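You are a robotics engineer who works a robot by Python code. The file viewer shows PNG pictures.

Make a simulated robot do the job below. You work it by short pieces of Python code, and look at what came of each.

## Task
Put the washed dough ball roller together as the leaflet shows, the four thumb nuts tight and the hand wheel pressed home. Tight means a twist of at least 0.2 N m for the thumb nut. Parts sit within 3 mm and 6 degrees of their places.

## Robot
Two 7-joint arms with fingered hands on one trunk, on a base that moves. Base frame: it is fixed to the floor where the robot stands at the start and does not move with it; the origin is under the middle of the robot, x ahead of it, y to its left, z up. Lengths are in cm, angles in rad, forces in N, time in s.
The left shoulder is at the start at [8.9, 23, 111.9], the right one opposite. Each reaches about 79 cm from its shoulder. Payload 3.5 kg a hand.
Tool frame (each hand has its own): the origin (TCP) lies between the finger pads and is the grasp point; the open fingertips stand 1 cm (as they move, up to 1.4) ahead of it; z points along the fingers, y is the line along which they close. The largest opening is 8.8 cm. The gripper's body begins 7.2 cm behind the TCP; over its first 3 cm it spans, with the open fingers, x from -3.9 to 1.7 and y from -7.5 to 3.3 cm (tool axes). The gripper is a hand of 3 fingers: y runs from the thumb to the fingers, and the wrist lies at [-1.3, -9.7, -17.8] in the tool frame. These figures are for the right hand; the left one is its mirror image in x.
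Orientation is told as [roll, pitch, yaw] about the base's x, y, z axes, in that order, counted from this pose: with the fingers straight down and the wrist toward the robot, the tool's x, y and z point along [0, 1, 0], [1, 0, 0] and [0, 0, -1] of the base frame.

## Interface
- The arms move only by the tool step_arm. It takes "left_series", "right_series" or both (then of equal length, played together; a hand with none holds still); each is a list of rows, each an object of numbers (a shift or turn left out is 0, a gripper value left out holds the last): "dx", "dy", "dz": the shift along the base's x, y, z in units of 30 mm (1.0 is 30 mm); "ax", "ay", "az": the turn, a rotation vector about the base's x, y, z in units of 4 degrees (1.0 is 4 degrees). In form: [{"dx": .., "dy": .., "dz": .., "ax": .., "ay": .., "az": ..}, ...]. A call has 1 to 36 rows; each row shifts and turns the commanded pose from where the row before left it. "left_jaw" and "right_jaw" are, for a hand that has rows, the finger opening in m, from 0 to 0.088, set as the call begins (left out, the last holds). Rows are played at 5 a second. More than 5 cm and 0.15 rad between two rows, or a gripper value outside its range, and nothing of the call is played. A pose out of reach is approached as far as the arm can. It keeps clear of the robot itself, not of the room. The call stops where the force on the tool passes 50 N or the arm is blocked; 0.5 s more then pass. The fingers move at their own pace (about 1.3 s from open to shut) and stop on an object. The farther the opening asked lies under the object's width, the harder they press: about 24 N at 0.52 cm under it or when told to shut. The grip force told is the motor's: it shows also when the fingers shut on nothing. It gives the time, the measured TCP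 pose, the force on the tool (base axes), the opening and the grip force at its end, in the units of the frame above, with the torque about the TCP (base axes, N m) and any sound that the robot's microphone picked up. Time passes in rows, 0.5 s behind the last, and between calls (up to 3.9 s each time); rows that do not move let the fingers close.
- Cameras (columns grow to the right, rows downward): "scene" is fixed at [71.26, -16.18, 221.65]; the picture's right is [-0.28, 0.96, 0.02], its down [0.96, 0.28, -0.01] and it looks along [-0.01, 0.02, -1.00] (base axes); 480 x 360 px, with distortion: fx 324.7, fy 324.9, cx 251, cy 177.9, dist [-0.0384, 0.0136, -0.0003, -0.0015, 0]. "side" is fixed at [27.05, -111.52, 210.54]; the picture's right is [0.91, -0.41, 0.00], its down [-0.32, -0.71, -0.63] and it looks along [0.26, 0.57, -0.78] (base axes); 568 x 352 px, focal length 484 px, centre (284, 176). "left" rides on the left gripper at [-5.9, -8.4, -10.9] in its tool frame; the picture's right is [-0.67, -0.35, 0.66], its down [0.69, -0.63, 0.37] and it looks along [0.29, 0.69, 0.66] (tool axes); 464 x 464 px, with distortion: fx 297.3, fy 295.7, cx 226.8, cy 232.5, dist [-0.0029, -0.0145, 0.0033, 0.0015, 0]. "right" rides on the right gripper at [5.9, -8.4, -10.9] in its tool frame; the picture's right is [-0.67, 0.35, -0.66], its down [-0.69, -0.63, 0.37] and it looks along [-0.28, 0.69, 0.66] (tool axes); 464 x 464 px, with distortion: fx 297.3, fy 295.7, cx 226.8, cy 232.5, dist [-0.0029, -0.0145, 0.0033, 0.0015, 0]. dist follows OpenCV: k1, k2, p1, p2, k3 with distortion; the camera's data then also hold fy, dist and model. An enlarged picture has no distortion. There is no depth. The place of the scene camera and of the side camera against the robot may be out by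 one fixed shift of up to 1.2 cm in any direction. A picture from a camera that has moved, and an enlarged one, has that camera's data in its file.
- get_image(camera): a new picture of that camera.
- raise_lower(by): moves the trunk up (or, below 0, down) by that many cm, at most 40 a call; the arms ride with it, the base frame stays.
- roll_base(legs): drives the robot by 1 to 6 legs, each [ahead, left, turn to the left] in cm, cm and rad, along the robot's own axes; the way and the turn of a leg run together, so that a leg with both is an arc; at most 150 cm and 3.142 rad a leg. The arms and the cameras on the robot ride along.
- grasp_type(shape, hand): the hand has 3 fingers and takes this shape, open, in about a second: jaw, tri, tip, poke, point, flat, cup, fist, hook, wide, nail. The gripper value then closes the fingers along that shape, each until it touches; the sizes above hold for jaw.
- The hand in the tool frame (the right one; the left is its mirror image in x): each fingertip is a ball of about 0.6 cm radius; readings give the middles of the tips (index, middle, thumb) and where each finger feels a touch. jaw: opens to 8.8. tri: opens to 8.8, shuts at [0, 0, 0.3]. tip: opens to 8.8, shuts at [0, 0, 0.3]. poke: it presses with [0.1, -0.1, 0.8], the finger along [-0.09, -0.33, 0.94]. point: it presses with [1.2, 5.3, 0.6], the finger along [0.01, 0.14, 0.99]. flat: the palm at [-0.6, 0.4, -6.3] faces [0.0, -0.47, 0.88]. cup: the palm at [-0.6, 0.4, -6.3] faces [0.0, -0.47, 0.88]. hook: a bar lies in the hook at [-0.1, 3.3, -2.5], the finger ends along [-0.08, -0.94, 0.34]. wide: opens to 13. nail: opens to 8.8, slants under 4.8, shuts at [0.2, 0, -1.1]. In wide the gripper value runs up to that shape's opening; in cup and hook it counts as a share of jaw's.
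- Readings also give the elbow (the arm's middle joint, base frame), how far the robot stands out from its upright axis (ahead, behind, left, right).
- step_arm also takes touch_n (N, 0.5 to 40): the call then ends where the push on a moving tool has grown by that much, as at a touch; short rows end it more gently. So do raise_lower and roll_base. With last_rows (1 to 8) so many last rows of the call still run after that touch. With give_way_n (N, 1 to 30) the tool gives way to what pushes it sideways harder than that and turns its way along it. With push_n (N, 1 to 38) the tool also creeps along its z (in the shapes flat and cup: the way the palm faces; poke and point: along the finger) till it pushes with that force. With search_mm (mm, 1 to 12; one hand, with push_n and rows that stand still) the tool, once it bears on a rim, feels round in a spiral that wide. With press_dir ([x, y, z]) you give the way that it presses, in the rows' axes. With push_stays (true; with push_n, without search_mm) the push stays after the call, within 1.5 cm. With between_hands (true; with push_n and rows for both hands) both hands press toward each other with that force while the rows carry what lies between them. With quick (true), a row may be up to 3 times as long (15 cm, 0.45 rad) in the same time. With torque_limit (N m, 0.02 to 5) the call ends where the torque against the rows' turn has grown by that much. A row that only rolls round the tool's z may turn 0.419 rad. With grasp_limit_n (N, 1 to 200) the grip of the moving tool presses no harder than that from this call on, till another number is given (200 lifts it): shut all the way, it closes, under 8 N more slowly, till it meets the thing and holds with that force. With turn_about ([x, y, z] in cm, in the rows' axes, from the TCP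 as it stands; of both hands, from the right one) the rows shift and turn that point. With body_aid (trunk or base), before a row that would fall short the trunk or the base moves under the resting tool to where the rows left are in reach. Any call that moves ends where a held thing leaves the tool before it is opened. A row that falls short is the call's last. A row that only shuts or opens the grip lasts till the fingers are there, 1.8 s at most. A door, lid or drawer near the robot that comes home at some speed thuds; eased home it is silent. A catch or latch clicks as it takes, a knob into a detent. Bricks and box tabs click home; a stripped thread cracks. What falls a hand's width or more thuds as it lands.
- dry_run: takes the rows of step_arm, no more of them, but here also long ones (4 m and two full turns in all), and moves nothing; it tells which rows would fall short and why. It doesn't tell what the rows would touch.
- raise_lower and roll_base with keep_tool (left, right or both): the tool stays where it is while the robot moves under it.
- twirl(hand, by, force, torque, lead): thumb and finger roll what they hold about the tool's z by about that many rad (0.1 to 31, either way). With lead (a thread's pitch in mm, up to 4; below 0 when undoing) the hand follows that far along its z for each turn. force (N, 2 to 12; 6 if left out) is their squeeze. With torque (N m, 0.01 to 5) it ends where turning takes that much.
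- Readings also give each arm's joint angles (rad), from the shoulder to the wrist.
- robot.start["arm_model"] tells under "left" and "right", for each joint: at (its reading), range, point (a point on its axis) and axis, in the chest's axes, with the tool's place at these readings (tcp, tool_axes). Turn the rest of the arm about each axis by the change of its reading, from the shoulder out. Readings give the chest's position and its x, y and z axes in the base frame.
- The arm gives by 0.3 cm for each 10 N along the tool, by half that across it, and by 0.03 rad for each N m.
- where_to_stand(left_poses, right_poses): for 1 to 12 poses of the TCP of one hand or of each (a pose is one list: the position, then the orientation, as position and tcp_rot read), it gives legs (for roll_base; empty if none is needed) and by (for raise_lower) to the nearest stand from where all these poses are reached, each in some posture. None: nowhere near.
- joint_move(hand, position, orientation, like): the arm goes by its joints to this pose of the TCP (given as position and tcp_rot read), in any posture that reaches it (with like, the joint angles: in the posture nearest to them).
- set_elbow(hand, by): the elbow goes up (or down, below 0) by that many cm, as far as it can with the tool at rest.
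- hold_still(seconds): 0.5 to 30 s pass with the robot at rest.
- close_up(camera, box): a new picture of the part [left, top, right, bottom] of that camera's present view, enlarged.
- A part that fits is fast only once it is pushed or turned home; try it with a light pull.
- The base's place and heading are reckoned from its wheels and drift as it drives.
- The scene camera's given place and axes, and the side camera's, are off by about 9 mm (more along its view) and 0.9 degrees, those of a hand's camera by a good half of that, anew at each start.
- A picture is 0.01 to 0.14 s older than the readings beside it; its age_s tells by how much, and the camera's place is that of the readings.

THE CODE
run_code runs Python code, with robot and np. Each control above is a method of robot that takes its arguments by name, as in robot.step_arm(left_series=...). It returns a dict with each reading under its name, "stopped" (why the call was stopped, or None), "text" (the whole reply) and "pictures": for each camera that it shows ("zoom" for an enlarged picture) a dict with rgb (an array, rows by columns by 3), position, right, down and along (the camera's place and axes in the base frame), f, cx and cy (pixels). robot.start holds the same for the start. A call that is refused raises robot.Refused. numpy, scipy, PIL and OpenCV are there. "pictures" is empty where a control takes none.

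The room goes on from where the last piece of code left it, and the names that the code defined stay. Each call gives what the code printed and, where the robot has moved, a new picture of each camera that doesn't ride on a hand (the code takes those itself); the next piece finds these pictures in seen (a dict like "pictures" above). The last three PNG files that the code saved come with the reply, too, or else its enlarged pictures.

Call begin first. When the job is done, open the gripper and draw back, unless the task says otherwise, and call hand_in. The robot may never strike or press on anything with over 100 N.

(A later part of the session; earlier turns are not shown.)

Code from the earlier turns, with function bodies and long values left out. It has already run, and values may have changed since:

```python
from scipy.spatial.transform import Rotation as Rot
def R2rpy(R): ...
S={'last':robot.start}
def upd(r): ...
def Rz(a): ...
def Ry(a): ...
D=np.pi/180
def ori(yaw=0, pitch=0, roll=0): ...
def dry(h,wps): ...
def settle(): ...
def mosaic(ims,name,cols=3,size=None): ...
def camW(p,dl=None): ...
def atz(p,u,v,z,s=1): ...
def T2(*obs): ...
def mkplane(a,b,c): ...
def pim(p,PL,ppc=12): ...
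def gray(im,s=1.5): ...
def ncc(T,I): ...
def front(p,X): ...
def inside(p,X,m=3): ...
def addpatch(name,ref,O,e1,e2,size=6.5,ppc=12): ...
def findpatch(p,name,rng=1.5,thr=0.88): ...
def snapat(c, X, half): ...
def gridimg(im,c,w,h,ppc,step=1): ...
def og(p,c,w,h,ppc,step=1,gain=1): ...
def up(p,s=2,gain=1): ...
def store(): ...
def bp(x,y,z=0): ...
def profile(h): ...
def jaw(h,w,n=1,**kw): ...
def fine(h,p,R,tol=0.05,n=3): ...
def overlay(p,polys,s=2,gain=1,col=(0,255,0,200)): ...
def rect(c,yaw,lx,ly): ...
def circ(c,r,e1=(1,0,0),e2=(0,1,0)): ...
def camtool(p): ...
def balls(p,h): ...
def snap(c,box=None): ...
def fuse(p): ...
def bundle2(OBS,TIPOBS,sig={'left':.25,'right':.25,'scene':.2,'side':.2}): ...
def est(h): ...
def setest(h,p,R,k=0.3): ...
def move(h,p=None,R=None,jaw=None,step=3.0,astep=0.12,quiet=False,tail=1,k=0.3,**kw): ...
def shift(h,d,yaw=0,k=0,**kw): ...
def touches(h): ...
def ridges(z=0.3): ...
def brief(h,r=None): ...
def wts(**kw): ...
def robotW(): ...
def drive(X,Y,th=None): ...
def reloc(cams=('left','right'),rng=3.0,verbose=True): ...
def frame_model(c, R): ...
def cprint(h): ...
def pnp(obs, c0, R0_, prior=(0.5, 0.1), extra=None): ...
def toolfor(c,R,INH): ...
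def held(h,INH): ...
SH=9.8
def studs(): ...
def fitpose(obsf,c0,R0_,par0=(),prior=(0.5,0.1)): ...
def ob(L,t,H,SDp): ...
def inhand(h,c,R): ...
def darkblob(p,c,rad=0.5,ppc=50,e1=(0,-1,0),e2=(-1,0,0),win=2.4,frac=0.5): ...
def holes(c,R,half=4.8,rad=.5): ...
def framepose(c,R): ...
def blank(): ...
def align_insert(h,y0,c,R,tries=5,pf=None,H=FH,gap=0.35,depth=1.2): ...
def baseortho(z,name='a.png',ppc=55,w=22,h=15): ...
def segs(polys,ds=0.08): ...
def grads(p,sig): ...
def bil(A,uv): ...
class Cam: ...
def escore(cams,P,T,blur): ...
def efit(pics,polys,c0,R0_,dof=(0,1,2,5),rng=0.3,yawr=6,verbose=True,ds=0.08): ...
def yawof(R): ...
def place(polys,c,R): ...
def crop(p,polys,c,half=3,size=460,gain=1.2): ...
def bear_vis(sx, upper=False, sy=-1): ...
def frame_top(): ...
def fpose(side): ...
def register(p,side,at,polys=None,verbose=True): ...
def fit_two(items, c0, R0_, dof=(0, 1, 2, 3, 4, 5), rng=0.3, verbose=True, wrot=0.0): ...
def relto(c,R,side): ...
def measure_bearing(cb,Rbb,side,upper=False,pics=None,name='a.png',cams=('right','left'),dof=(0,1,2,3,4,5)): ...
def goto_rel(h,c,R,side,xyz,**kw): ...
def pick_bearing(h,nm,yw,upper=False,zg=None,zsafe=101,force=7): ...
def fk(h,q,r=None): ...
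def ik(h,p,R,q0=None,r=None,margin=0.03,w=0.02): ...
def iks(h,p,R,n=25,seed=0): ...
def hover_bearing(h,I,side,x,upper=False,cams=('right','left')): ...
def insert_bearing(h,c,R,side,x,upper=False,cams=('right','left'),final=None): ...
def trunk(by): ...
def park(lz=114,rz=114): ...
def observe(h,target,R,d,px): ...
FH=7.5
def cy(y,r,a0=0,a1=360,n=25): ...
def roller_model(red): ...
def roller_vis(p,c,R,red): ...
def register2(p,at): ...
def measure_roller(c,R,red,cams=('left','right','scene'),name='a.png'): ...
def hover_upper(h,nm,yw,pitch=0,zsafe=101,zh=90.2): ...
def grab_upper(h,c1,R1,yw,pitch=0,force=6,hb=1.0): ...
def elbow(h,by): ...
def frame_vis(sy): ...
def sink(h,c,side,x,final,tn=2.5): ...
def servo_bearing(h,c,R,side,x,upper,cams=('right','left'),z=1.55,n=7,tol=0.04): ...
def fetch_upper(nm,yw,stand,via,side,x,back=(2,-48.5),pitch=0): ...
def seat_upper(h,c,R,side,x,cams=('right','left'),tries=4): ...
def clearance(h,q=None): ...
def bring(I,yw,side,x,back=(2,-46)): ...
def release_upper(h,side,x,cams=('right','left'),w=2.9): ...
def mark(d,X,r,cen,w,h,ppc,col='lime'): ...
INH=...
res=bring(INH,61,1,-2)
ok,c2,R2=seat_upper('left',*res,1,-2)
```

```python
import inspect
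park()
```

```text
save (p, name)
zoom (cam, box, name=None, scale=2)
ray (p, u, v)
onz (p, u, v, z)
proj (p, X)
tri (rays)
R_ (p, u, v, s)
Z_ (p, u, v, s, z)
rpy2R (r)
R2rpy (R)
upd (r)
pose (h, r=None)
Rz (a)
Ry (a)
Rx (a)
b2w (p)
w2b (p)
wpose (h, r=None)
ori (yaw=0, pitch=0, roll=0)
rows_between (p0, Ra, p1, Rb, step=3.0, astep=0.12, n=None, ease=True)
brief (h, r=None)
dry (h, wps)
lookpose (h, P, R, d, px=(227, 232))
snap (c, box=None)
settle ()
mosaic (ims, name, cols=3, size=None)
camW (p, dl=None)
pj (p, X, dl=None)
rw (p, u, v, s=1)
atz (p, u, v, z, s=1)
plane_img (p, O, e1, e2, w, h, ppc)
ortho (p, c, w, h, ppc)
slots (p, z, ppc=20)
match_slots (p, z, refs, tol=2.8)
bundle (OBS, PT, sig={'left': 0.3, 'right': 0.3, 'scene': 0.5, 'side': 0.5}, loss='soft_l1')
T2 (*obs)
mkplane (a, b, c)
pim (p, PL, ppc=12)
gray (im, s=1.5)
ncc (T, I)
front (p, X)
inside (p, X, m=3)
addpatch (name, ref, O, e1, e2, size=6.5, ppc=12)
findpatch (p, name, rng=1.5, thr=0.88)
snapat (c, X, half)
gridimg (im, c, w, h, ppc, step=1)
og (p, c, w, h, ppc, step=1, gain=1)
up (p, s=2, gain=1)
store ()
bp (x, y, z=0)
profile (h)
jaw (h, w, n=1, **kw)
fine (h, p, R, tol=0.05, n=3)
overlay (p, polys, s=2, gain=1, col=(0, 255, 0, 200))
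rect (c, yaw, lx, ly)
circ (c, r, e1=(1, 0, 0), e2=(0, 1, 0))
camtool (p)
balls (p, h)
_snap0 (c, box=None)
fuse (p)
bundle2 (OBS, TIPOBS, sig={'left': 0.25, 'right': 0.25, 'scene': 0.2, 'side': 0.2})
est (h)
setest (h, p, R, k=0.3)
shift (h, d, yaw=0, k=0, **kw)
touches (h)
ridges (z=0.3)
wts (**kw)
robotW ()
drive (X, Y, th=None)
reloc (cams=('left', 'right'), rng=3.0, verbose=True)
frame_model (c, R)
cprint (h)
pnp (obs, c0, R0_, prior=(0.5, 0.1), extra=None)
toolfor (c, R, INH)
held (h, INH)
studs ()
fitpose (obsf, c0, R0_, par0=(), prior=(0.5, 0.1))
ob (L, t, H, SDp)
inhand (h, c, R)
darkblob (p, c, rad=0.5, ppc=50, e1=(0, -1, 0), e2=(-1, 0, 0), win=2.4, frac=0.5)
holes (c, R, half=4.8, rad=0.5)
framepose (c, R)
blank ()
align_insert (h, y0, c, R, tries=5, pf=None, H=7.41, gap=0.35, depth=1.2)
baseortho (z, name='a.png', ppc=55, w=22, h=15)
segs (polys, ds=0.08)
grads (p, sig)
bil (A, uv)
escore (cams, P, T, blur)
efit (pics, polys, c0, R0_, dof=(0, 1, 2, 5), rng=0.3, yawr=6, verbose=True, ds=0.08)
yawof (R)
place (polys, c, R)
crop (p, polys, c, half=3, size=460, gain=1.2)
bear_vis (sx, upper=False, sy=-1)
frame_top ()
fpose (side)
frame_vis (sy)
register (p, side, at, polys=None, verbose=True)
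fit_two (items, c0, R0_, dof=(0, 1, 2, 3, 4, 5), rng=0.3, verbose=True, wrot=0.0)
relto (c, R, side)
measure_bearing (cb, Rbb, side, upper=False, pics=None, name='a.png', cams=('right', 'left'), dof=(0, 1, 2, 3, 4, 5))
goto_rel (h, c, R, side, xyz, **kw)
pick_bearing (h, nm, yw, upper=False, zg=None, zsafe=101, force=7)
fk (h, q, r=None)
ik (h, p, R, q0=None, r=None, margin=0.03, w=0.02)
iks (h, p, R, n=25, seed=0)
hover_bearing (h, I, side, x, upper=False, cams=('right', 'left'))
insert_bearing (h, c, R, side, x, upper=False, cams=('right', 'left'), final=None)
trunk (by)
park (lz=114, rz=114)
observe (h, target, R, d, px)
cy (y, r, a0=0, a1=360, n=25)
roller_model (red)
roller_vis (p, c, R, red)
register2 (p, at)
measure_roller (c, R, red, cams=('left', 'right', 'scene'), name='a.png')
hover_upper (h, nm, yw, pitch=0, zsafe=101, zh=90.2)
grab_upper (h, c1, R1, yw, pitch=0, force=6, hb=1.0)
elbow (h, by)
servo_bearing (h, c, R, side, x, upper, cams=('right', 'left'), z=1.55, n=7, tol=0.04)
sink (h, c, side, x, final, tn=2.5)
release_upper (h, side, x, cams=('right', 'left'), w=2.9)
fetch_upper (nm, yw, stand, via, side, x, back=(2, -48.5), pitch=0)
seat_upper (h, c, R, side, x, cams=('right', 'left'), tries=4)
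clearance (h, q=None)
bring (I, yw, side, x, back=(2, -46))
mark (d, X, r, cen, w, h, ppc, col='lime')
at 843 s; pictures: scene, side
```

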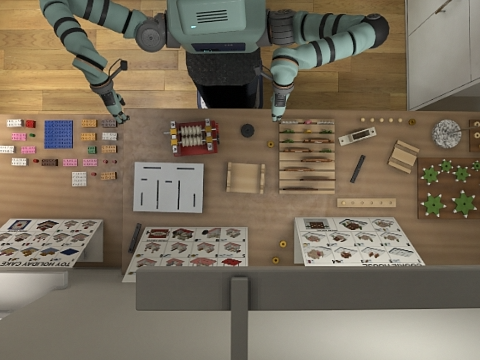

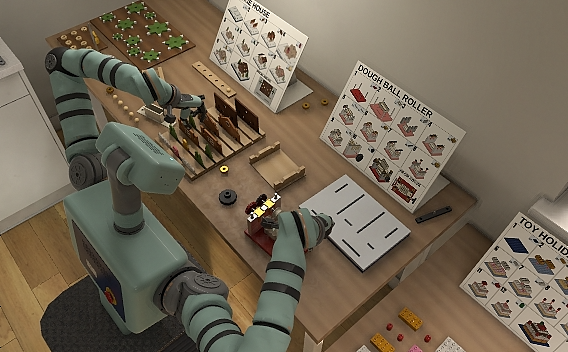

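```python
p1=snap('side',[318,100,408,200]); p2=snap('side',[380,130,470,215])
pa=snapat('scene',np.array([57.5,12,86.5]),9); pb=snapat('scene',np.array([86.5,-82.5,86.5]),9)
pc=snapat('side',np.array([57.5,12,86.5]),9); pd=snapat('side',np.array([86.5,-82.5,86.5]),9)
mosaic([up(p1),up(p2)],'a.png',2)
mosaic([up(x,1,1.6) for x in (pa,pb,pc,pd)],'b.png',2)
print(pa['rgb'].shape,p1['rgb'].shape)
```

```text
(358, 480, 3) (352, 568, 3)
at 843 s; pictures: b.png
```

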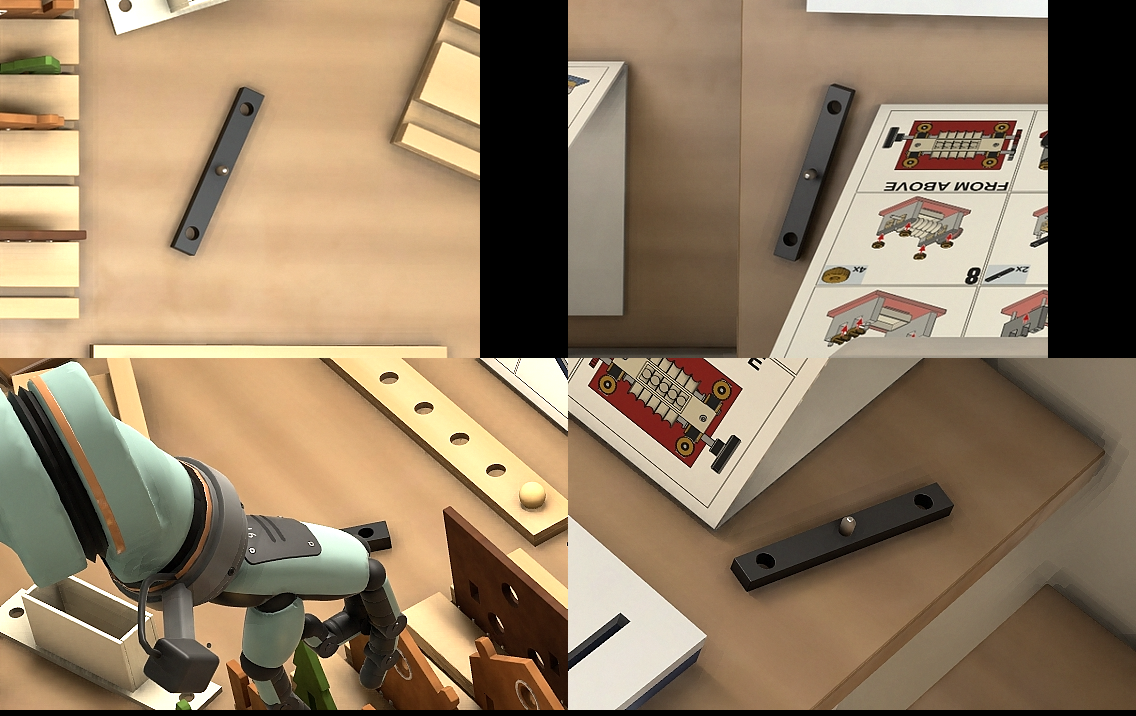

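```python
p1=snap('side',[318,110,408,200]); p2=snap('side',[370,130,460,215])
mosaic([up(p1,2),up(p2,2)],'l1.png',1)
```

```text
at 843 s; pictures: l1.png
```

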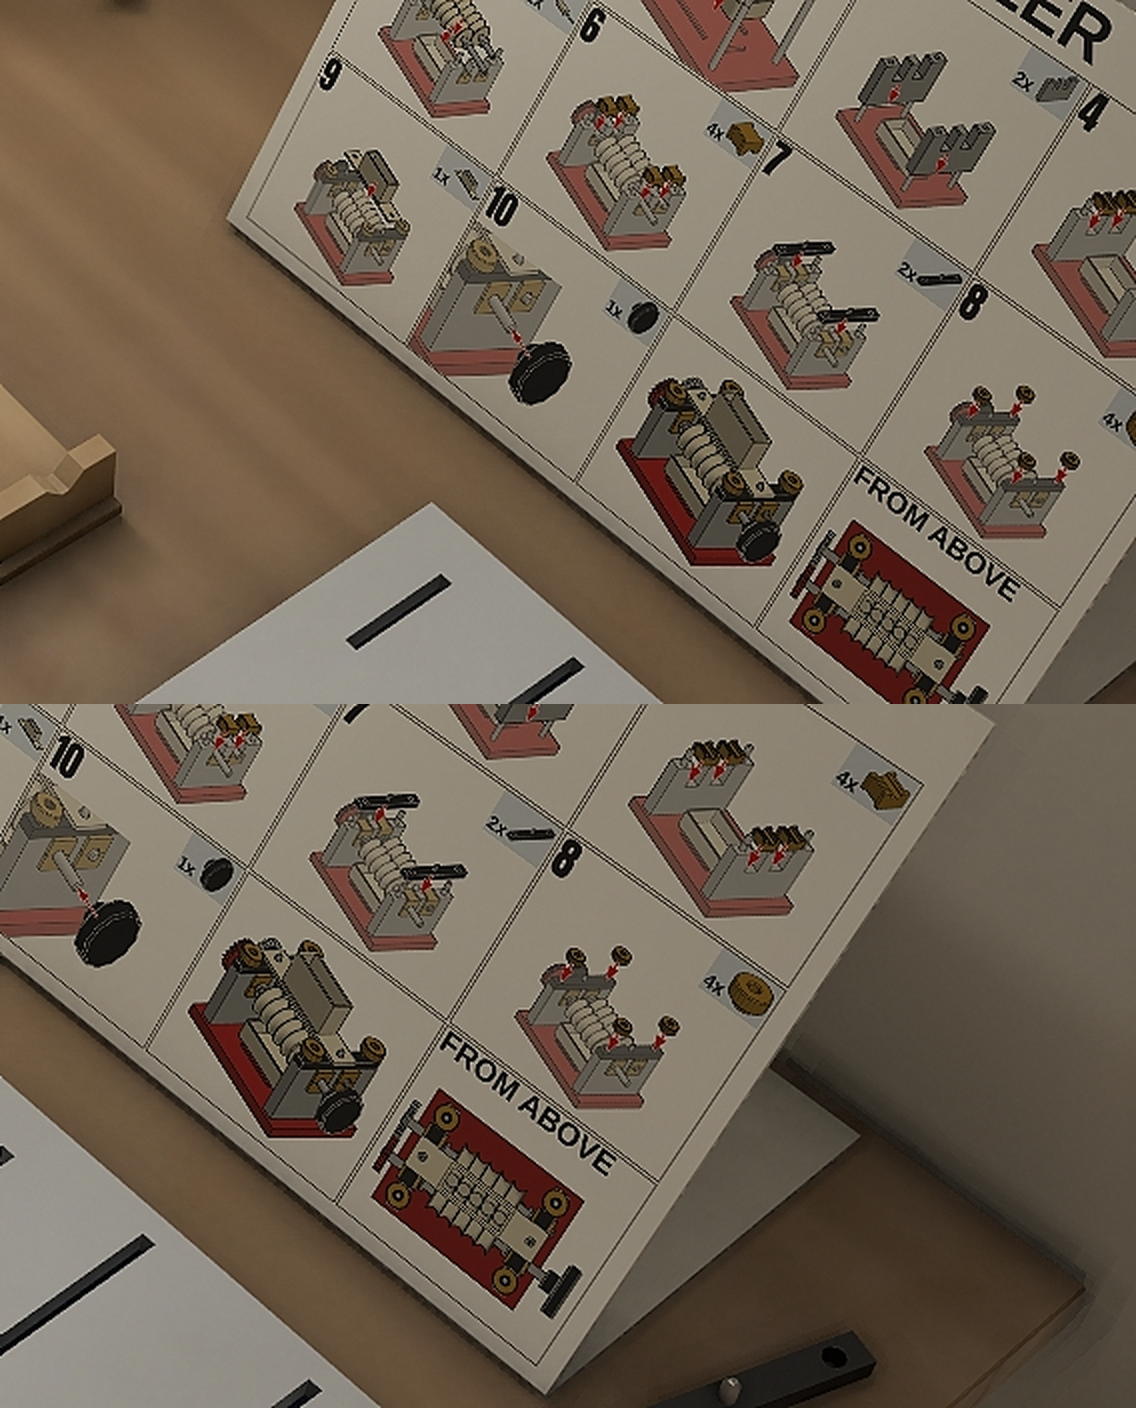

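```python
h1,e1=T2((pb,266,107,1),(pd,196,202,1)); h2,e2=T2((pb,222,239,1),(pd,354,142,1)); pg,e3=T2((pb,239,175,1),(pd,280,162,1))
print(h1,e1,h2,e2,pg,e3,np.linalg.norm(h2-h1))
BT=0.8
def bar_model(L=6.1,w=0.8,hole=0.5):
    return [[(-L,-w,0),(L,-w,0),(L,w,0),(-L,w,0),(-L,-w,0)]]+[circ((x,0,0),hole) for x in(-4.8,4.8)]
c2=(h1+h2)/2; yw=np.degrees(np.arctan2(*(h2-h1)[[1,0]])); print(c2,yw)
a=atz(pa,247,108,c2[2]); b=atz(pa,192,233,c2[2]); c1=(a+b)/2; yw1=np.degrees(np.arctan2(*(b-a)[[1,0]])); print(c1,yw1,np.linalg.norm(b-a))
BAR={'1':(c1,Rz(yw1*D)),'2':(c2,Rz(yw*D))}
mosaic([crop(pa,place(bar_model(),*BAR['1']),c1,7.5,600,1.6),crop(pb,place(bar_model(),*BAR['2']),c2,7.5,600,1.8),crop(pd,place(bar_model(),*BAR['2']),c2,7.5,600,1.8)],'a.png',3)
print(S.keys())
```

```text
[ 81.528 -80.697  86.874] [0.009557576128874264, 0.00955757612884991] [ 90.671 -83.604  86.915] [0.0009156505594729151, 0.0009156505594536155] [ 86.084 -82.169  87.822] [0.013615313539949431, 0.013615313539949455] 9.594094478770034
[ 86.099 -82.151  86.894] -17.63436214472026
[56.923 10.501 86.894] -23.853717935356162 9.663998141339624
dict_keys(['last', 'a', 't', 'img'])
at 843 s; pictures: a.png
```

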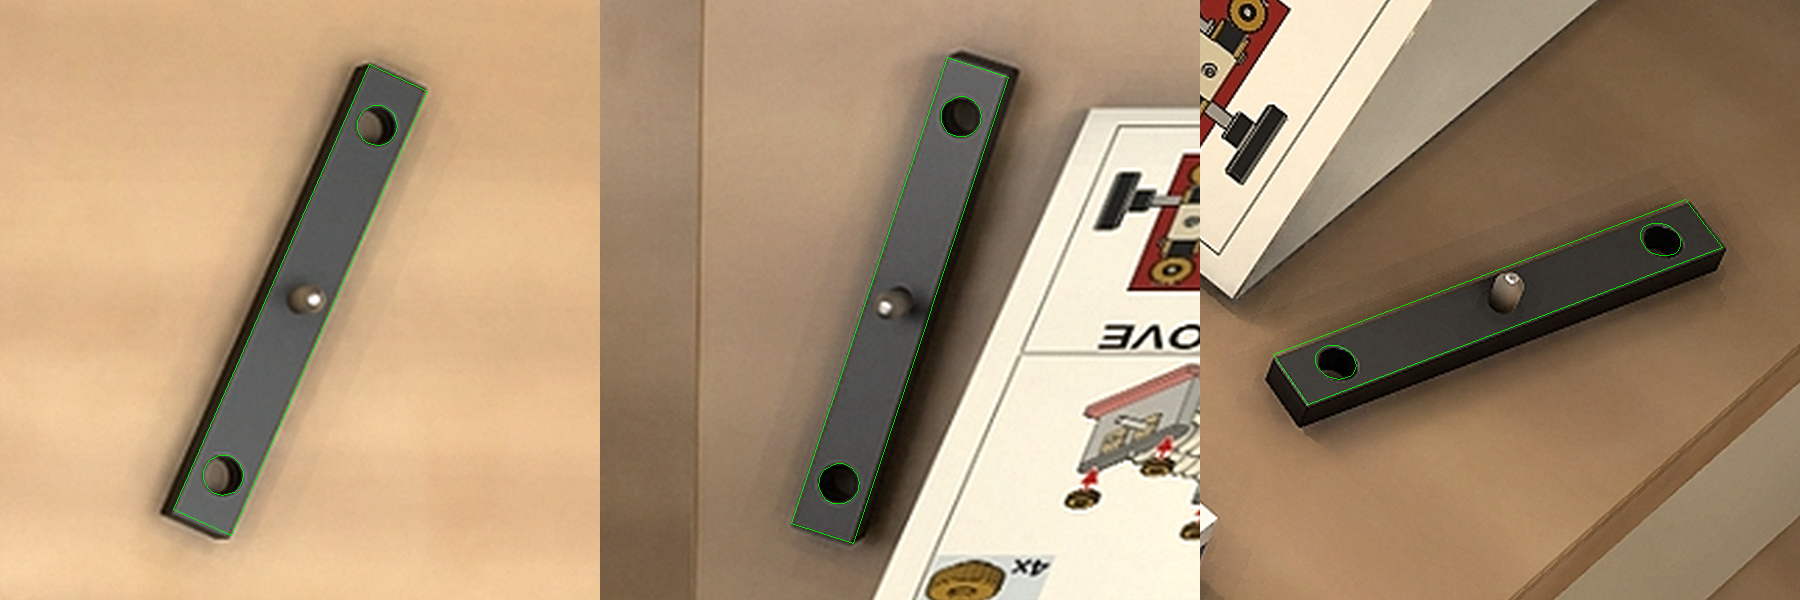

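```python
upd(robot.grasp_type(shape='tri',hand='left'))
drive(7,-9); reloc()
c,R=BAR['1']; yw=yawof(R)-90; print(yw)
Q=ori(yw)
print(dry('left',[([c[0],c[1],108],ori(-60)),([c[0],c[1],100],Q),([c[0],c[1],87.1],Q)]))
brief('left')
```

```text
robot [ 7.513 -9.391  0.029]
reloc [-0.018 -0.437  0.004] [('l', 'B00'), ('l', 'B10'), ('l', 'B11'), ('l', 'B12'), ('l', 'B20'), ('l', 'B21'), ('l', 'B22'), ('l', 'B31'), ('l', 'B32'), ('r', 'A00'), ('r', 'B32'), ('r', 'P0'), ('r', 'P4')] rms 0.19 robot [ 7.48  -9.974  0.033]
-113.85371793535616
every row is in reach
left fingertips at the last pose, as now bent (base frame): [[50.8, 20.6, 86.8], [52.1, 20.2, 86.8], [52.9, 30.2, 87.0]]
left p [ 45.11  10.08 114.13] rpy [ 0.  -0.1 -0. ] F [-0.3 -0.   0. ] T [ 0.03 -0.02 -0.02] w 8.51 g 0.1 elb [ 24.  37. 129.] | stop: None
at 848 s; pictures: scene, side
```

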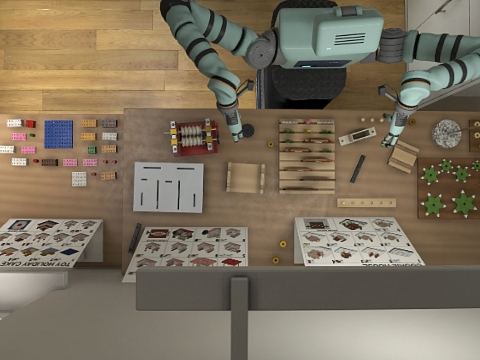

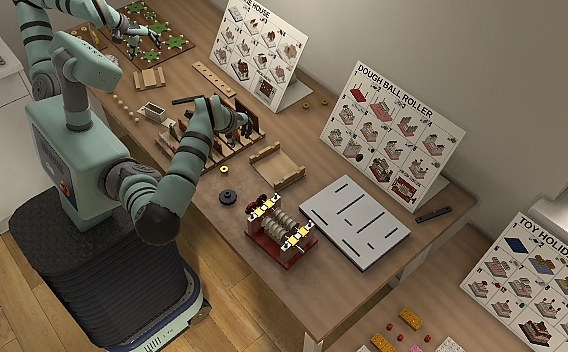

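```python
S['hop']=[snapat('scene',np.array([44.5,11.5,87]),10),snapat('side',np.array([44.5,11.5,87]),10),snapat('left',np.array([44.5,11.5,87]),10)]
mosaic([up(p,1.3,1.1) for p in S['hop']],'h.png',3)
BT=0.98
def bar_vis(p,c,R):
    v=R.T@(camW(p)[0]-c); sy=np.sign(v[1]); sx=np.sign(v[0]); L,w=6.1,.8
    E=bar_model()
    if abs(v[1])>2: E.append([(-L,sy*w,-BT),(L,sy*w,-BT)])
    if abs(v[0])>8: E.append([(sx*L,-w,-BT),(sx*L,w,-BT)])
    return E
move('left',[c[0],c[1],108],ori(-60),jaw=3.6,quiet=True); print(clearance('left'))
move('left',[c[0],c[1],100],Q); print(clearance('left'))
move('left',[c[0],c[1],91],Q,step=1.5,touch_n=4); print(clearance('left')); settle()
p=snapat('left',c,7); cb,Rbb=fit_two([(p,bar_vis(p,c,R))],c,R,dof=(0,1,5),rng=.4)
crop(p,place(bar_vis(p,cb,Rbb),cb,Rbb),cb,8,800,1.5).save('a.png'); print(cb,yawof(Rbb),camtool(p)[0],est('left')[0])
```

```text
(np.float64(23.3), np.float64(121.6))
left p [ 56.89  10.28 100.12] rpy [   0.    -0.1 -114. ] F [ 0.3 -0.6 -0.2] T [-0.03  0.02  0.03] w 3.61 g 0.1 elb [ 38.  35. 114.] | stop: None
(np.float64(16.7), np.float64(112.9))
left p [56.92 10.58 90.99] rpy [  -0.1   -0.2 -113.8] F [ 0.5 -0.1  0. ] T [ 0.   -0.03 -0.03] w 3.61 g 0.2 elb [ 38.  35. 109.] | stop: None
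(np.float64(14.6), np.float64(104.7))
fit shift [-0.   -0.12  0.  ] rot [0.  0.  0.2] score 0.46
[56.92  10.381 86.894] -23.673782163583542 [56.913 10.585 91.021] [56.922 10.526 90.997]
at 857 s; pictures: scene, side, a.png
```

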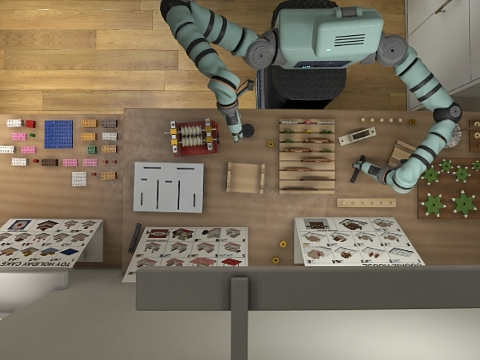

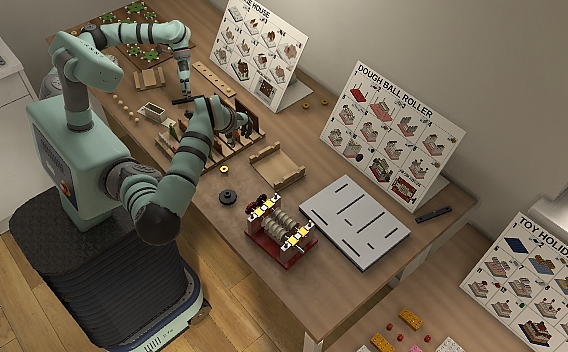

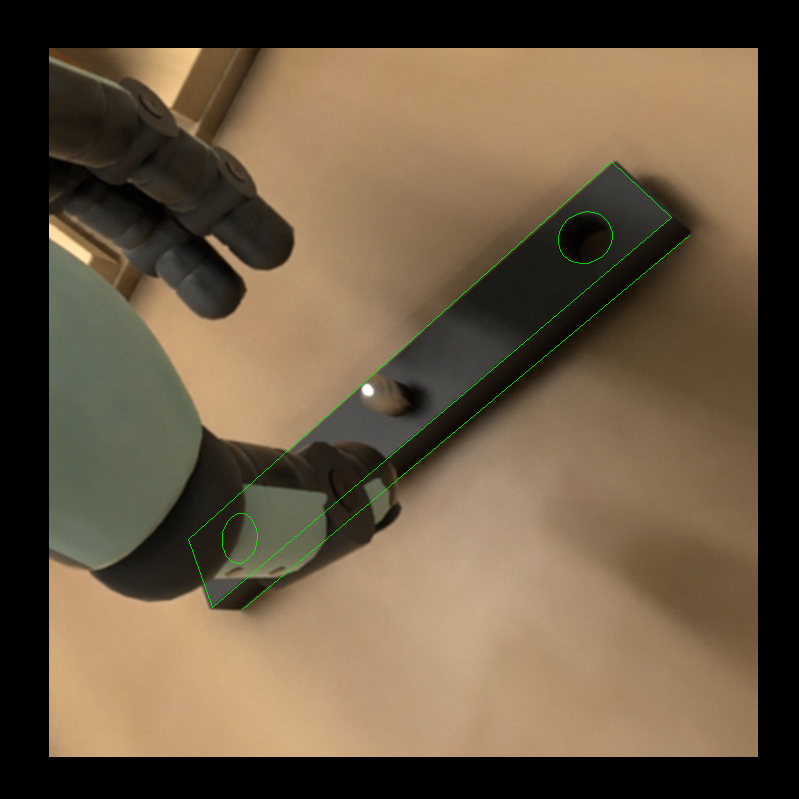

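```python
def grab_bar(h,cb,Rbb,Q,force=12,dx=0):
    t=cb+Rbb[:,0]*dx
    move(h,[t[0],t[1],87.9],Q,jaw=3.2,step=0.8,quiet=True,touch_n=3)
    if S['last']['stopped']: cprint(h); return None
    shift(h,[0,0,-1.4],step=0.12,touch_n=2.0,tail=0); cprint(h); z=est(h)[0][2]
    shift(h,[0,0,0.03],quiet=True)
    jaw(h,0,grasp_limit_n=force); settle(); cprint(h); brief(h)
    z0=est(h)[0][2]
    shift(h,[0,0,3],step=0.6); settle(); cprint(h)
    p2=snapat(h,est(h)[0],7); P,Q2=camtool(p2)
    c0=np.array([cb[0],cb[1],cb[2]+est(h)[0][2]-z0])
    c1,R1=fit_two([(p2,bar_vis(p2,c0,Rbb))],c0,Rbb,dof=(0,1,2,3,4,5),rng=.3,wrot=.1)
    I=(Q2.T@(c1-P),Q2.T@R1); print('in hand',I[0],I[1])
    crop(p2,place(bar_vis(p2,c1,R1),c1,R1),c1,7.2,800,1.5).save('a.png')
    return I
INH=grab_bar('left',cb,Rbb,Q)
```

```text
left p [56.77 10.25 86.96] rpy [  -0.1   -0.2 -113.8] F [-0.3  1.1  1.3] T [0.02 0.04 0.01] w 3.24 g 0.1 elb [ 38.  35. 107.] | stop: stopped in row 10 (left hand): the force on the tool changed by as much as was asked
left touch [[-1.11, 2.38, 1.02], None, [-0.37, -2.64, 1.05]] tips [[-0.61, 2.25, 0.25], [0.71, 2.23, 0.31], [-0.02, -2.31, 0.21]]
left touch [[-0.71, 0.73, 0.26], [0.69, 0.77, 0.36], [0.0, -0.94, 0.2]] tips [[-0.77, 1.1, 0.34], [0.8, 1.04, 0.32], [-0.03, -1.2, 0.19]]
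left p [56.93 10.39 87.17] rpy [  -0.1   -0.2 -113.8] F [0.5 0.2 0.2] T [0.02 0.03 0.  ] w 1.18 g 11.9 elb [ 38.  35. 107.] | stop: None
left p [56.88 10.43 90.08] rpy [  -0.1   -0.2 -113.8] F [-0.5 -0.8 -0.2] T [-0.01  0.   -0.04] w 1.18 g 12.5 elb [ 38.  35. 108.] | stop: None
left touch [[-0.7, 0.73, 0.34], [0.86, 0.69, 0.33], [-0.02, -0.92, 0.21]] tips [[-0.77, 1.1, 0.34], [0.8, 1.04, 0.32], [-0.03, -1.2, 0.19]]
fit shift [-0.09  0.07 -0.  ] rot [ 0.7 -1.6  1.8] score 0.53
in hand [-0.027 -0.002  0.159] [[ 0.999 -0.035 -0.02 ]
 [-0.034 -0.999  0.026]
 [-0.021 -0.025 -0.999]]
at 865 s; pictures: scene, side, a.png
```

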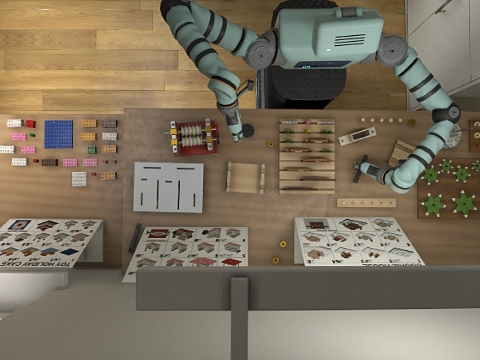

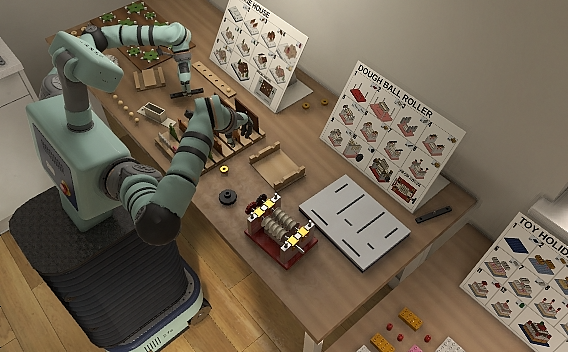

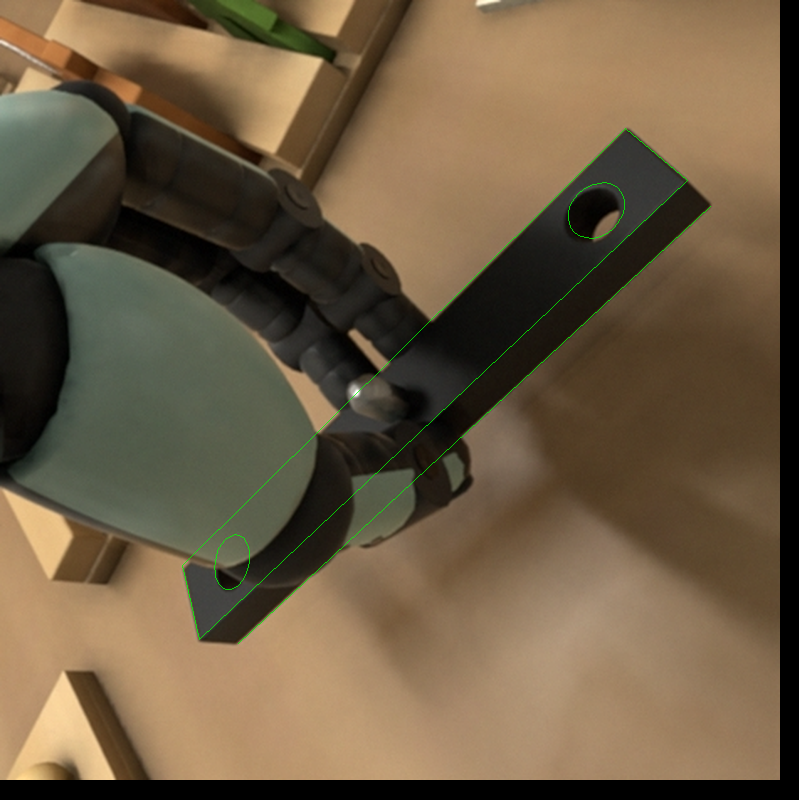

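```python
def inh_bar(h,I,name='a.png'):
    p2=snapat(h,est(h)[0],7); P,Q2=camtool(p2); c0,R0_=P+Q2@I[0],Q2@I[1]
    c1,R1=fit_two([(p2,bar_vis(p2,c0,R0_))],c0,R0_,dof=(0,1,2,3,4,5),rng=.1,wrot=.1)
    crop(p2,place(bar_vis(p2,c1,R1),c1,R1),c1,7.2,800,1.5).save(name)
    I=(Q2.T@(c1-P),Q2.T@R1); print('in hand',I[0]); return I
shift('left',[0,0,-2.2],step=.6,quiet=True)
for i in range(3):
    shift('left',[0,0,1.5],step=1.5,quiet=True,tail=0); shift('left',[0,0,-1.5],step=1.5,quiet=True,tail=0)
upd(robot.hold_still(seconds=8)); brief('left'); cprint('left')
INH=inh_bar('left',INH)
```

```text
left p [56.8  10.24 87.77] rpy [  -0.1   -0.2 -113.8] F [-0.   0.  -0.4] T [ 0.02 -0.01  0.01] w 1.1 g 12.3 elb [ 38.  35. 107.] | stop: None
left touch [[-0.71, 0.72, 0.25], [0.76, 0.76, 0.31], [0.14, -0.93, 0.22]] tips [[-0.72, 1.02, 0.32], [0.73, 1.05, 0.29], [0.12, -1.29, 0.22]]
fit shift [ 0.03  0.   -0.02] rot [-0.3 -1.2 -2.1] score 0.42
in hand [-0.004 -0.017  0.183]
at 878 s; pictures: scene, side, a.png
```

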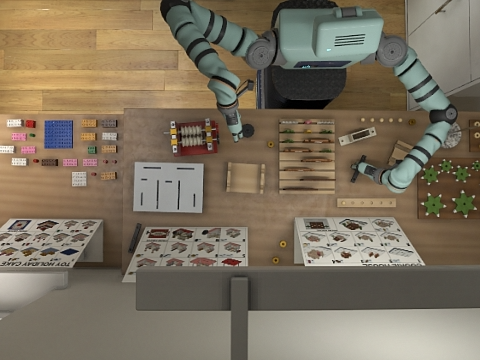

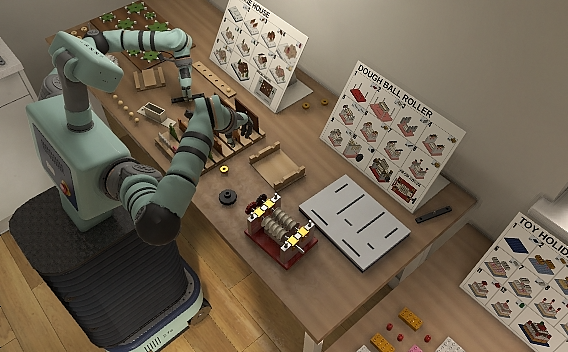

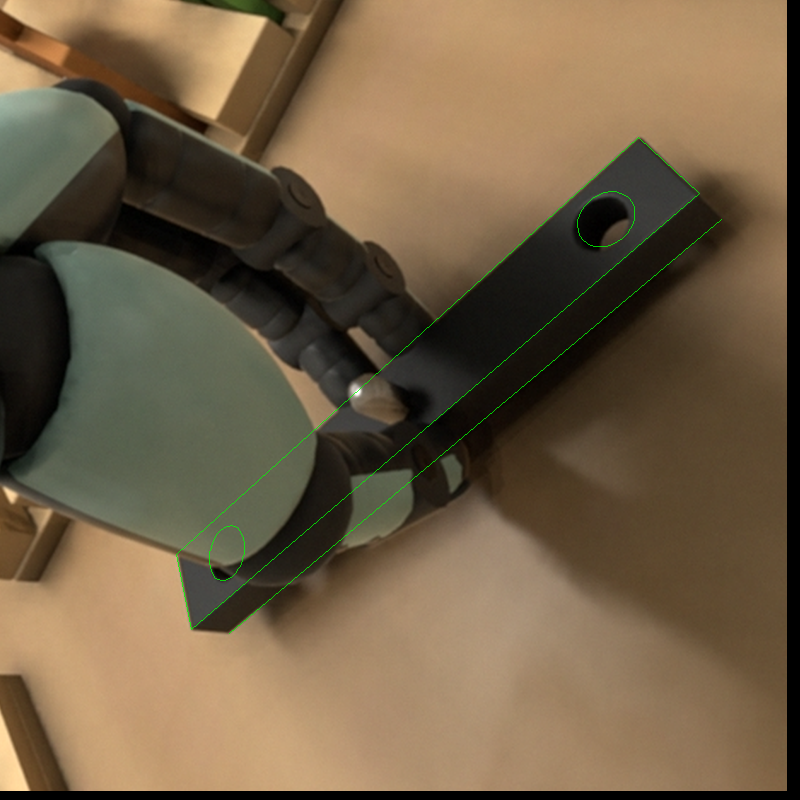

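```python
def measure_bar(c0,R0_,side,cams=('right','left'),name='a.png',rng=.3,dof=(0,1,2,3,4,5)):
    cf,Rf=fpose(side); pics=[snapat(h,(c0+cf)/2,8) for h in cams]; items=[]
    for p in pics:
        if p['cam'] in('left','right'): register(p,side,cf,polys=[circ((x,0,SH-FH),0.29) for x in(-4.79,4.79)]+frame_vis(np.sign((Rf.T@(camW(p)[0]-cf))[1])))
        items.append((p,bar_vis(p,c0,R0_)))
    c,R=fit_two(items,c0,R0_,dof=dof,wrot=0.05,rng=rng); print('rel',*relto(c,R,side))
    mosaic([crop(p,place(M,c,R)+place(frame_vis(np.sign((Rf.T@(camW(p)[0]-cf))[1])),cf,Rf),(c+cf)/2,8,800,1.4) for p,M in items],name)
    return c,R
shift('left',[0,0,14],step=1.5,quiet=True); X,Y,_=robotW()
move('left',[X+43,Y+14,113],ori(-84.9),quiet=True,step=2); cprint('left')
drive(2,-46); reloc(('right',)); cprint('left')
observe('right',bp(0,6.8,9),ori(45,-10),33,(130,190))
INH=inh_bar('left',INH)
cf,Rf=fpose(1)
P,Q=toolfor(cf+[0,0,10],Rf,INH); print(R2rpy(Q)); print(dry('left',[(P,Q),(P-[0,0,9],Q)]))
move('left',P,Q,step=2); P,Q=toolfor(cf+[0,0,4.2],Rf,INH); move('left',P,Q,step=1,touch_n=3); settle()
c,R=measure_bar(*held('left',INH),1)
```

```text
left touch [[-0.66, 0.69, 0.29], [0.77, 0.75, 0.3], [0.0, -0.91, 0.29]] tips [[-0.72, 1.02, 0.32], [0.73, 1.05, 0.29], [0.06, -1.33, 0.2]]
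robot [  1.385 -46.508   0.023]
reloc [0.209 0.524 0.   ] [('r', 'A02'), ('r', 'A11'), ('r', 'A12'), ('r', 'A20'), ('r', 'A21'), ('r', 'A22'), ('r', 'A30'), ('r', 'A31'), ('r', 'A32'), ('r', 'P0'), ('r', 'P1'), ('r', 'P2'), ('r', 'P3')] rms 0.14 robot [  1.589 -46.008   0.023]
left touch [[-0.65, 0.67, 0.33], [0.77, 0.71, 0.34], [0.17, -0.94, 0.2]] tips [[-0.72, 1.02, 0.32], [0.73, 1.05, 0.29], [0.16, -1.29, 0.2]]
fit shift [-0.06  0.02  0.02] rot [-1.  -0.4  2.2] score 0.43
in hand [-0.062 -0.045  0.161]
[-0.047 -0.011 -1.508]
every row is in reach
left fingertips at the last pose, as now bent (base frame): [[55.8, -39.2, 95.8], [57.1, -38.8, 95.8], [55.7, -36.8, 95.9]]
left p [ 44.31 -51.05 105.28] rpy [ -2.6  -0.8 -86.6] F [-0.4 -0.6 -0.2] T [ 0.   -0.02  0.  ] w 1.18 g 12.0 elb [ 39. -14. 116.] | stop: None
left p [ 44.19 -51.06  99.23] rpy [ -2.6  -0.8 -86.6] F [-0.5 -0.5 -1.1] T [ 0.02 -0.01 -0.01] w 1.18 g 12.2 elb [ 39. -13. 113.] | stop: None
reg right [0.06 0.01 0.  ]
reg left [-0.02 -0.07  0.  ]
fit shift [ 0.17 -0.13 -0.27] rot [ 0.5 -0.9 -0.5] score 0.34
rel [ 0.127 -0.143  3.946] [ 0.405 -0.928 -0.604]
at 895 s; pictures: scene, side, a.png
```

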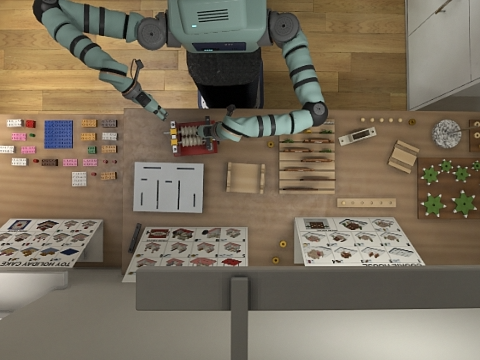

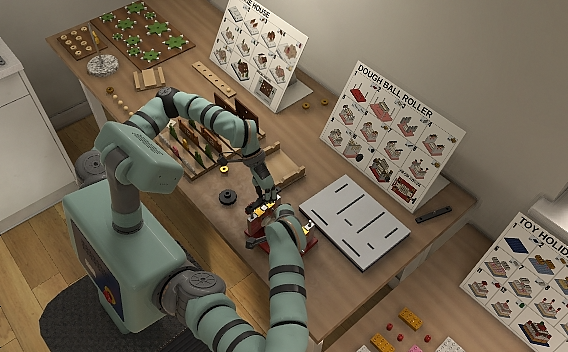

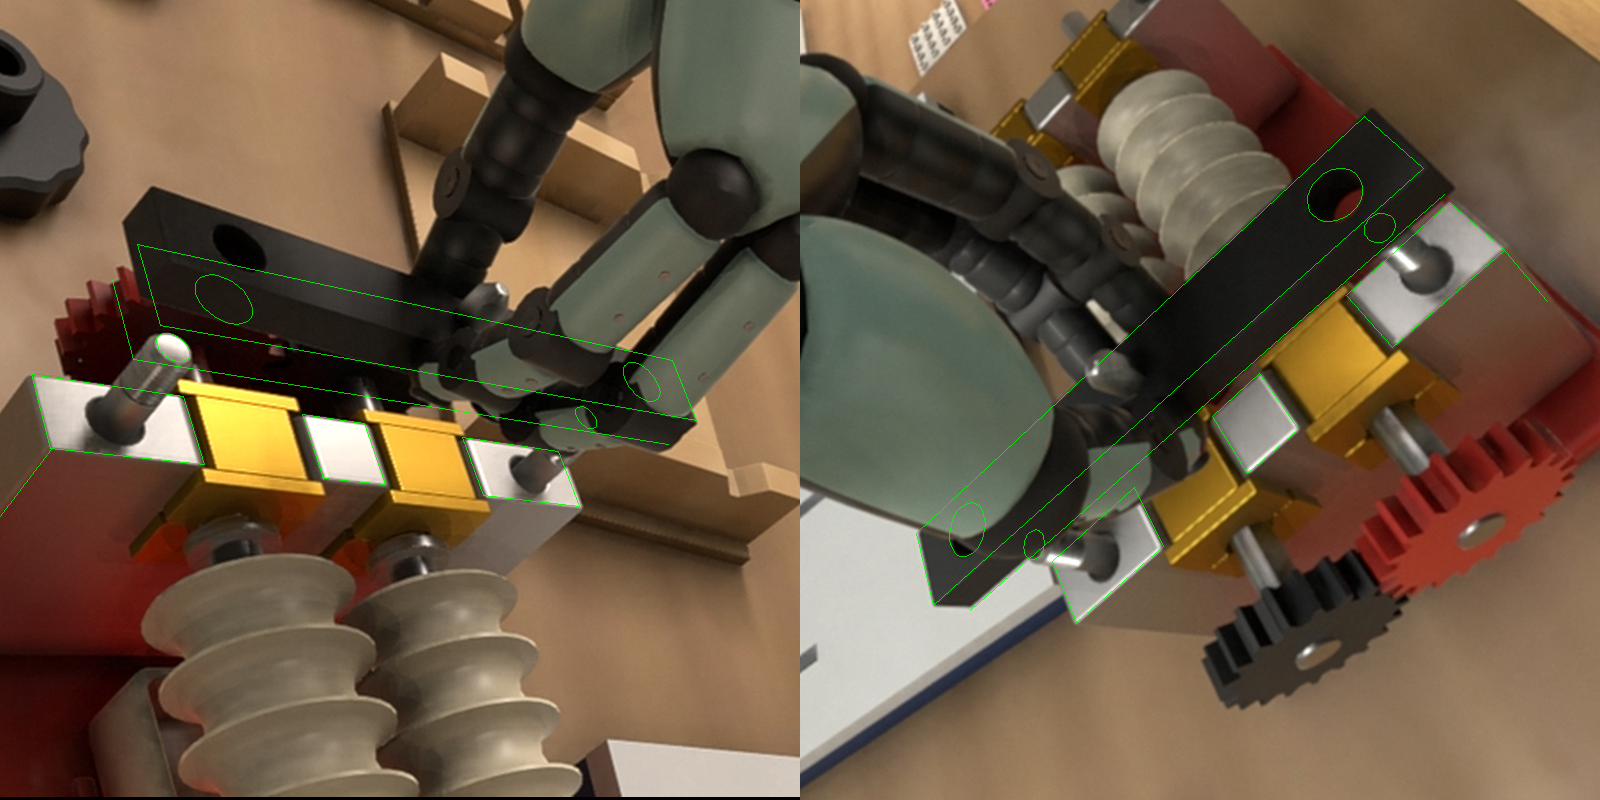

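```python
def fit_ms(items,starts,rng=.1,wrot=0.0,dof=(0,1,2,3,4,5)):
    best=None
    data=[(Cam(p,starts[0][0]),)+segs(M) for p,M in items]
    sc=lambda c,R,b: np.mean([escore([cm],c+P@R.T,T@R.T,b) for cm,P,T in data])
    cand=sorted([(-sc(c,R,0.06),i) for i,(c,R) in enumerate(starts)])[:5]
    for _,i in cand:
        c,R=fit_two(items,*starts[i],dof=dof,rng=0.0,verbose=False,wrot=wrot); s=sc(c,R,0.025)
        if best is None or s>best[0]: best=(s,c,R)
    print('score',round(best[0],2),[round(sc2,2) for sc2 in [escore([cm],best[1]+P@best[2].T,T@best[2].T,0.025) for cm,P,T in data]]); return best[1],best[2]
def measure_bar(c0,R0_,side,cams=('right','left'),name='a.png',wide=False):
    cf,Rf=fpose(side); pics=[snapat(h,(c0+cf)/2,8) for h in cams]; items=[]
    for p in pics:
        if p['cam'] in('left','right'): register(p,side,cf,polys=[circ((x,0,SH-FH),0.29) for x in(-4.79,4.79)]+frame_vis(np.sign((Rf.T@(camW(p)[0]-cf))[1])))
        items.append((p,bar_vis(p,c0,R0_)))
    g=np.arange(-.3,.31,.15) if wide else [-.12,0,.12]; pit=np.arange(-12,12.1,2) if wide else [-1.5,0,1.5]; yws=[-6,-4,-2,0,2,4,6] if wide else [-1.5,0,1.5]
    st=[(c0+[a,b,z],R0_@Ry(t*D)@Rz(y*D)) for a in g for b in g for z in g for t in pit for y in yws]
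    c,R=fit_ms(items,st); print('rel',*relto(c,R,side))
    mosaic([crop(p,place(M,c,R)+place(frame_vis(np.sign((Rf.T@(camW(p)[0]-cf))[1])),cf,Rf),(c+cf)/2,8,800,1.4) for p,M in items],name)
    return c,R
import time; t0=time.time()
c,R=measure_bar(*held('left',INH),1,wide=True); print(time.time()-t0); cprint('left')
```

```text
reg right [0.06 0.01 0.  ]
reg left [-0.01 -0.07  0.  ]
score 0.44 [np.float64(0.48), np.float64(0.41)]
rel [0.109 0.134 4.335] [-1.621  3.188 -3.562]
44.04803109169006
left touch [[-0.72, 0.63, 0.27], [0.69, 0.69, 0.21], [-0.01, -0.95, 0.14]] tips [[-0.72, 1.02, 0.32], [0.7, 1.02, 0.28], [0.19, -1.27, 0.18]]
at 895 s; pictures: a.png
```

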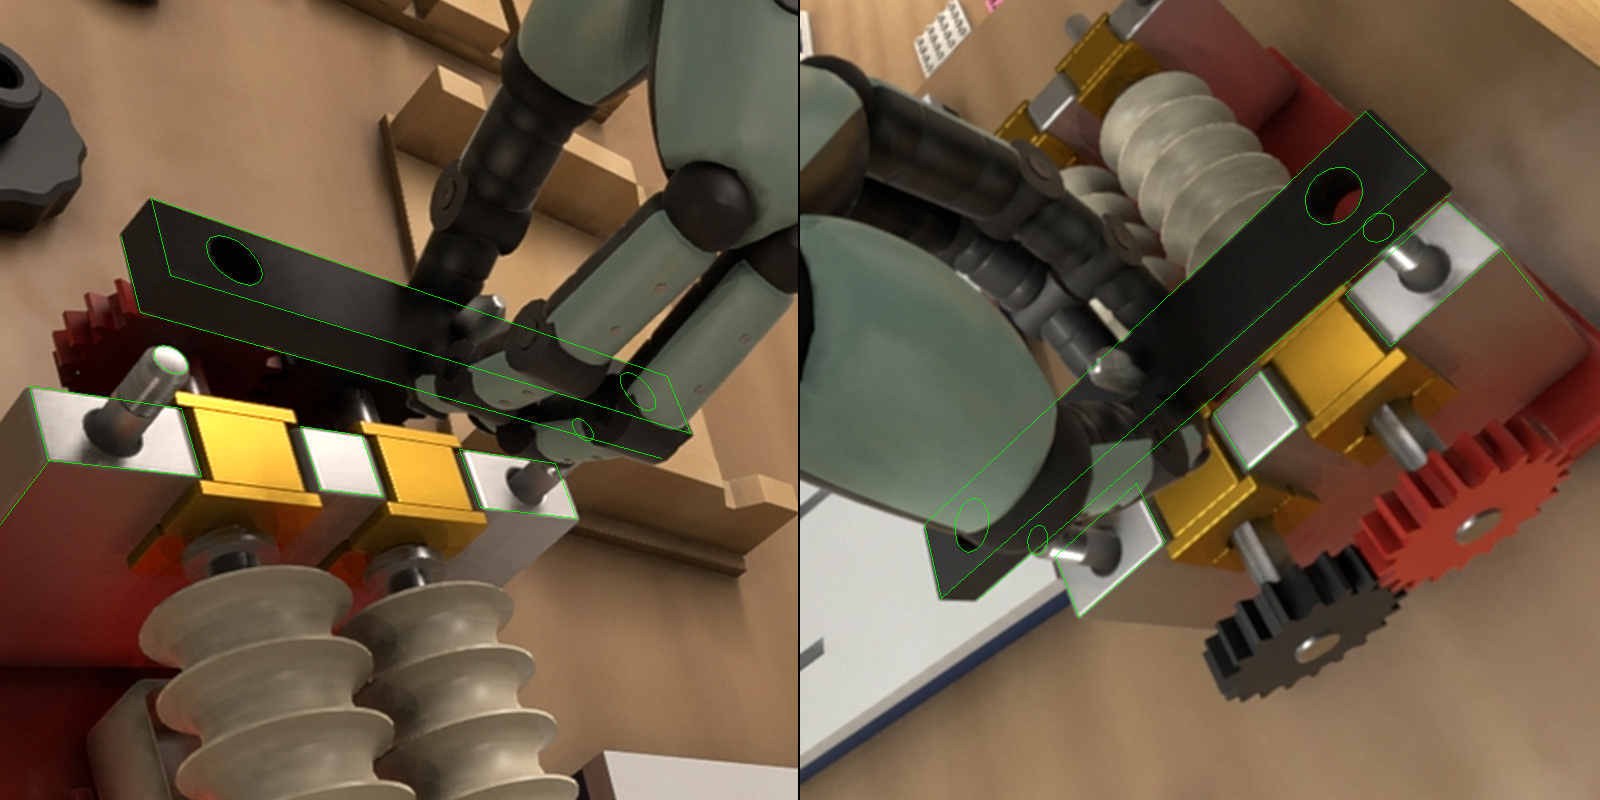

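```python
def servo_bar(h,c,R,side,z=3.6,n=6,cams=('right','left')):
    cf,Rf=fpose(side)
    for i in range(n):
        rel,ang=relto(c,R,side); ends=[Rf.T@(c+R@[x,0,-BT]-cf)-[x,0,z-BT] for x in(-4.8,4.8)]
        if max(np.hypot(e[0],e[1]) for e in ends)<0.085 and max(abs(e[2]) for e in ends)<0.2 and abs(ang[0])<3: print('aligned',ends); return c,R,True
        rv=Rot.from_matrix(Rf@R.T).as_rotvec()*0.85; Rn=Rot.from_rotvec(rv).as_matrix()@R
        cn=cf+Rf@(rel+(np.array([0,0,z])-rel)*[.85,.85,1])
        P,Q=toolfor(cn,Rn,inhand(h,c,R)); move(h,P,Q,quiet=True,step=.3,k=0); settle()
        c,R=measure_bar(cn,Rn,side,cams=cams)
    return c,R,False
c,R,ok=servo_bar('left',c,R,1)
if ok:
    z0=est('left')[0][2]; r=shift('left',[0,0,-1.5],step=.15,touch_n=2.5,tail=0); dz=est('left')[0][2]-z0; print('dz',dz); settle()
    c,R=measure_bar(c+[0,0,dz],R,1)
```

```text
reg right [0.05 0.01 0.  ]
reg left [-0.07 -0.06  0.  ]
score 0.46 [np.float64(0.45), np.float64(0.46)]
rel [ 0.084 -0.03   3.598] [ 0.96  -2.351  2.483]
reg right [0.06 0.02 0.  ]
reg left [-0.04 -0.16  0.  ]
score 0.46 [np.float64(0.47), np.float64(0.45)]
rel [ 0.078 -0.074  3.554] [ 0.867  1.042 -0.787]
reg right [ 0.06 -0.    0.  ]
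reg left [-0.06 -0.07  0.  ]
score 0.45 [np.float64(0.47), np.float64(0.43)]
rel [-0.096  0.07   3.615] [-0.003 -0.342 -0.978]
reg right [0.07 0.   0.  ]
reg left [-0.23 -0.16  0.  ]
score 0.43 [np.float64(0.42), np.float64(0.45)]
rel [ 0.146 -0.016  3.6  ] [-0.18  -0.973  0.158]
reg right [0.07 0.02 0.  ]
reg left [-0.12 -0.13  0.  ]
score 0.44 [np.float64(0.43), np.float64(0.44)]
rel [-0.023 -0.013  3.517] [ 0.372  0.463 -0.215]
aligned [array([-0.031,  0.011, -0.045]), array([-0.031, -0.025, -0.122])]
left p [ 44.04 -51.04  98.2 ] rpy [ -2.1  -0.5 -83.8] F [ 0.9 -0.9  0.4] T [-0.06 -0.02 -0.04] w 1.07 g 11.7 elb [ 39. -13. 112.] | stop: stopped in row 5 (left hand): the force on the tool changed by as much as was asked
dz -0.2857639075712797
reg right [0.05 0.01 0.  ]
reg left [-0.18 -0.06  0.  ]
score 0.43 [np.float64(0.42), np.float64(0.44)]
rel [-0.015  0.056  3.207] [-0.237 -0.503 -0.263]
at 903 s; pictures: scene, side, a.png
```

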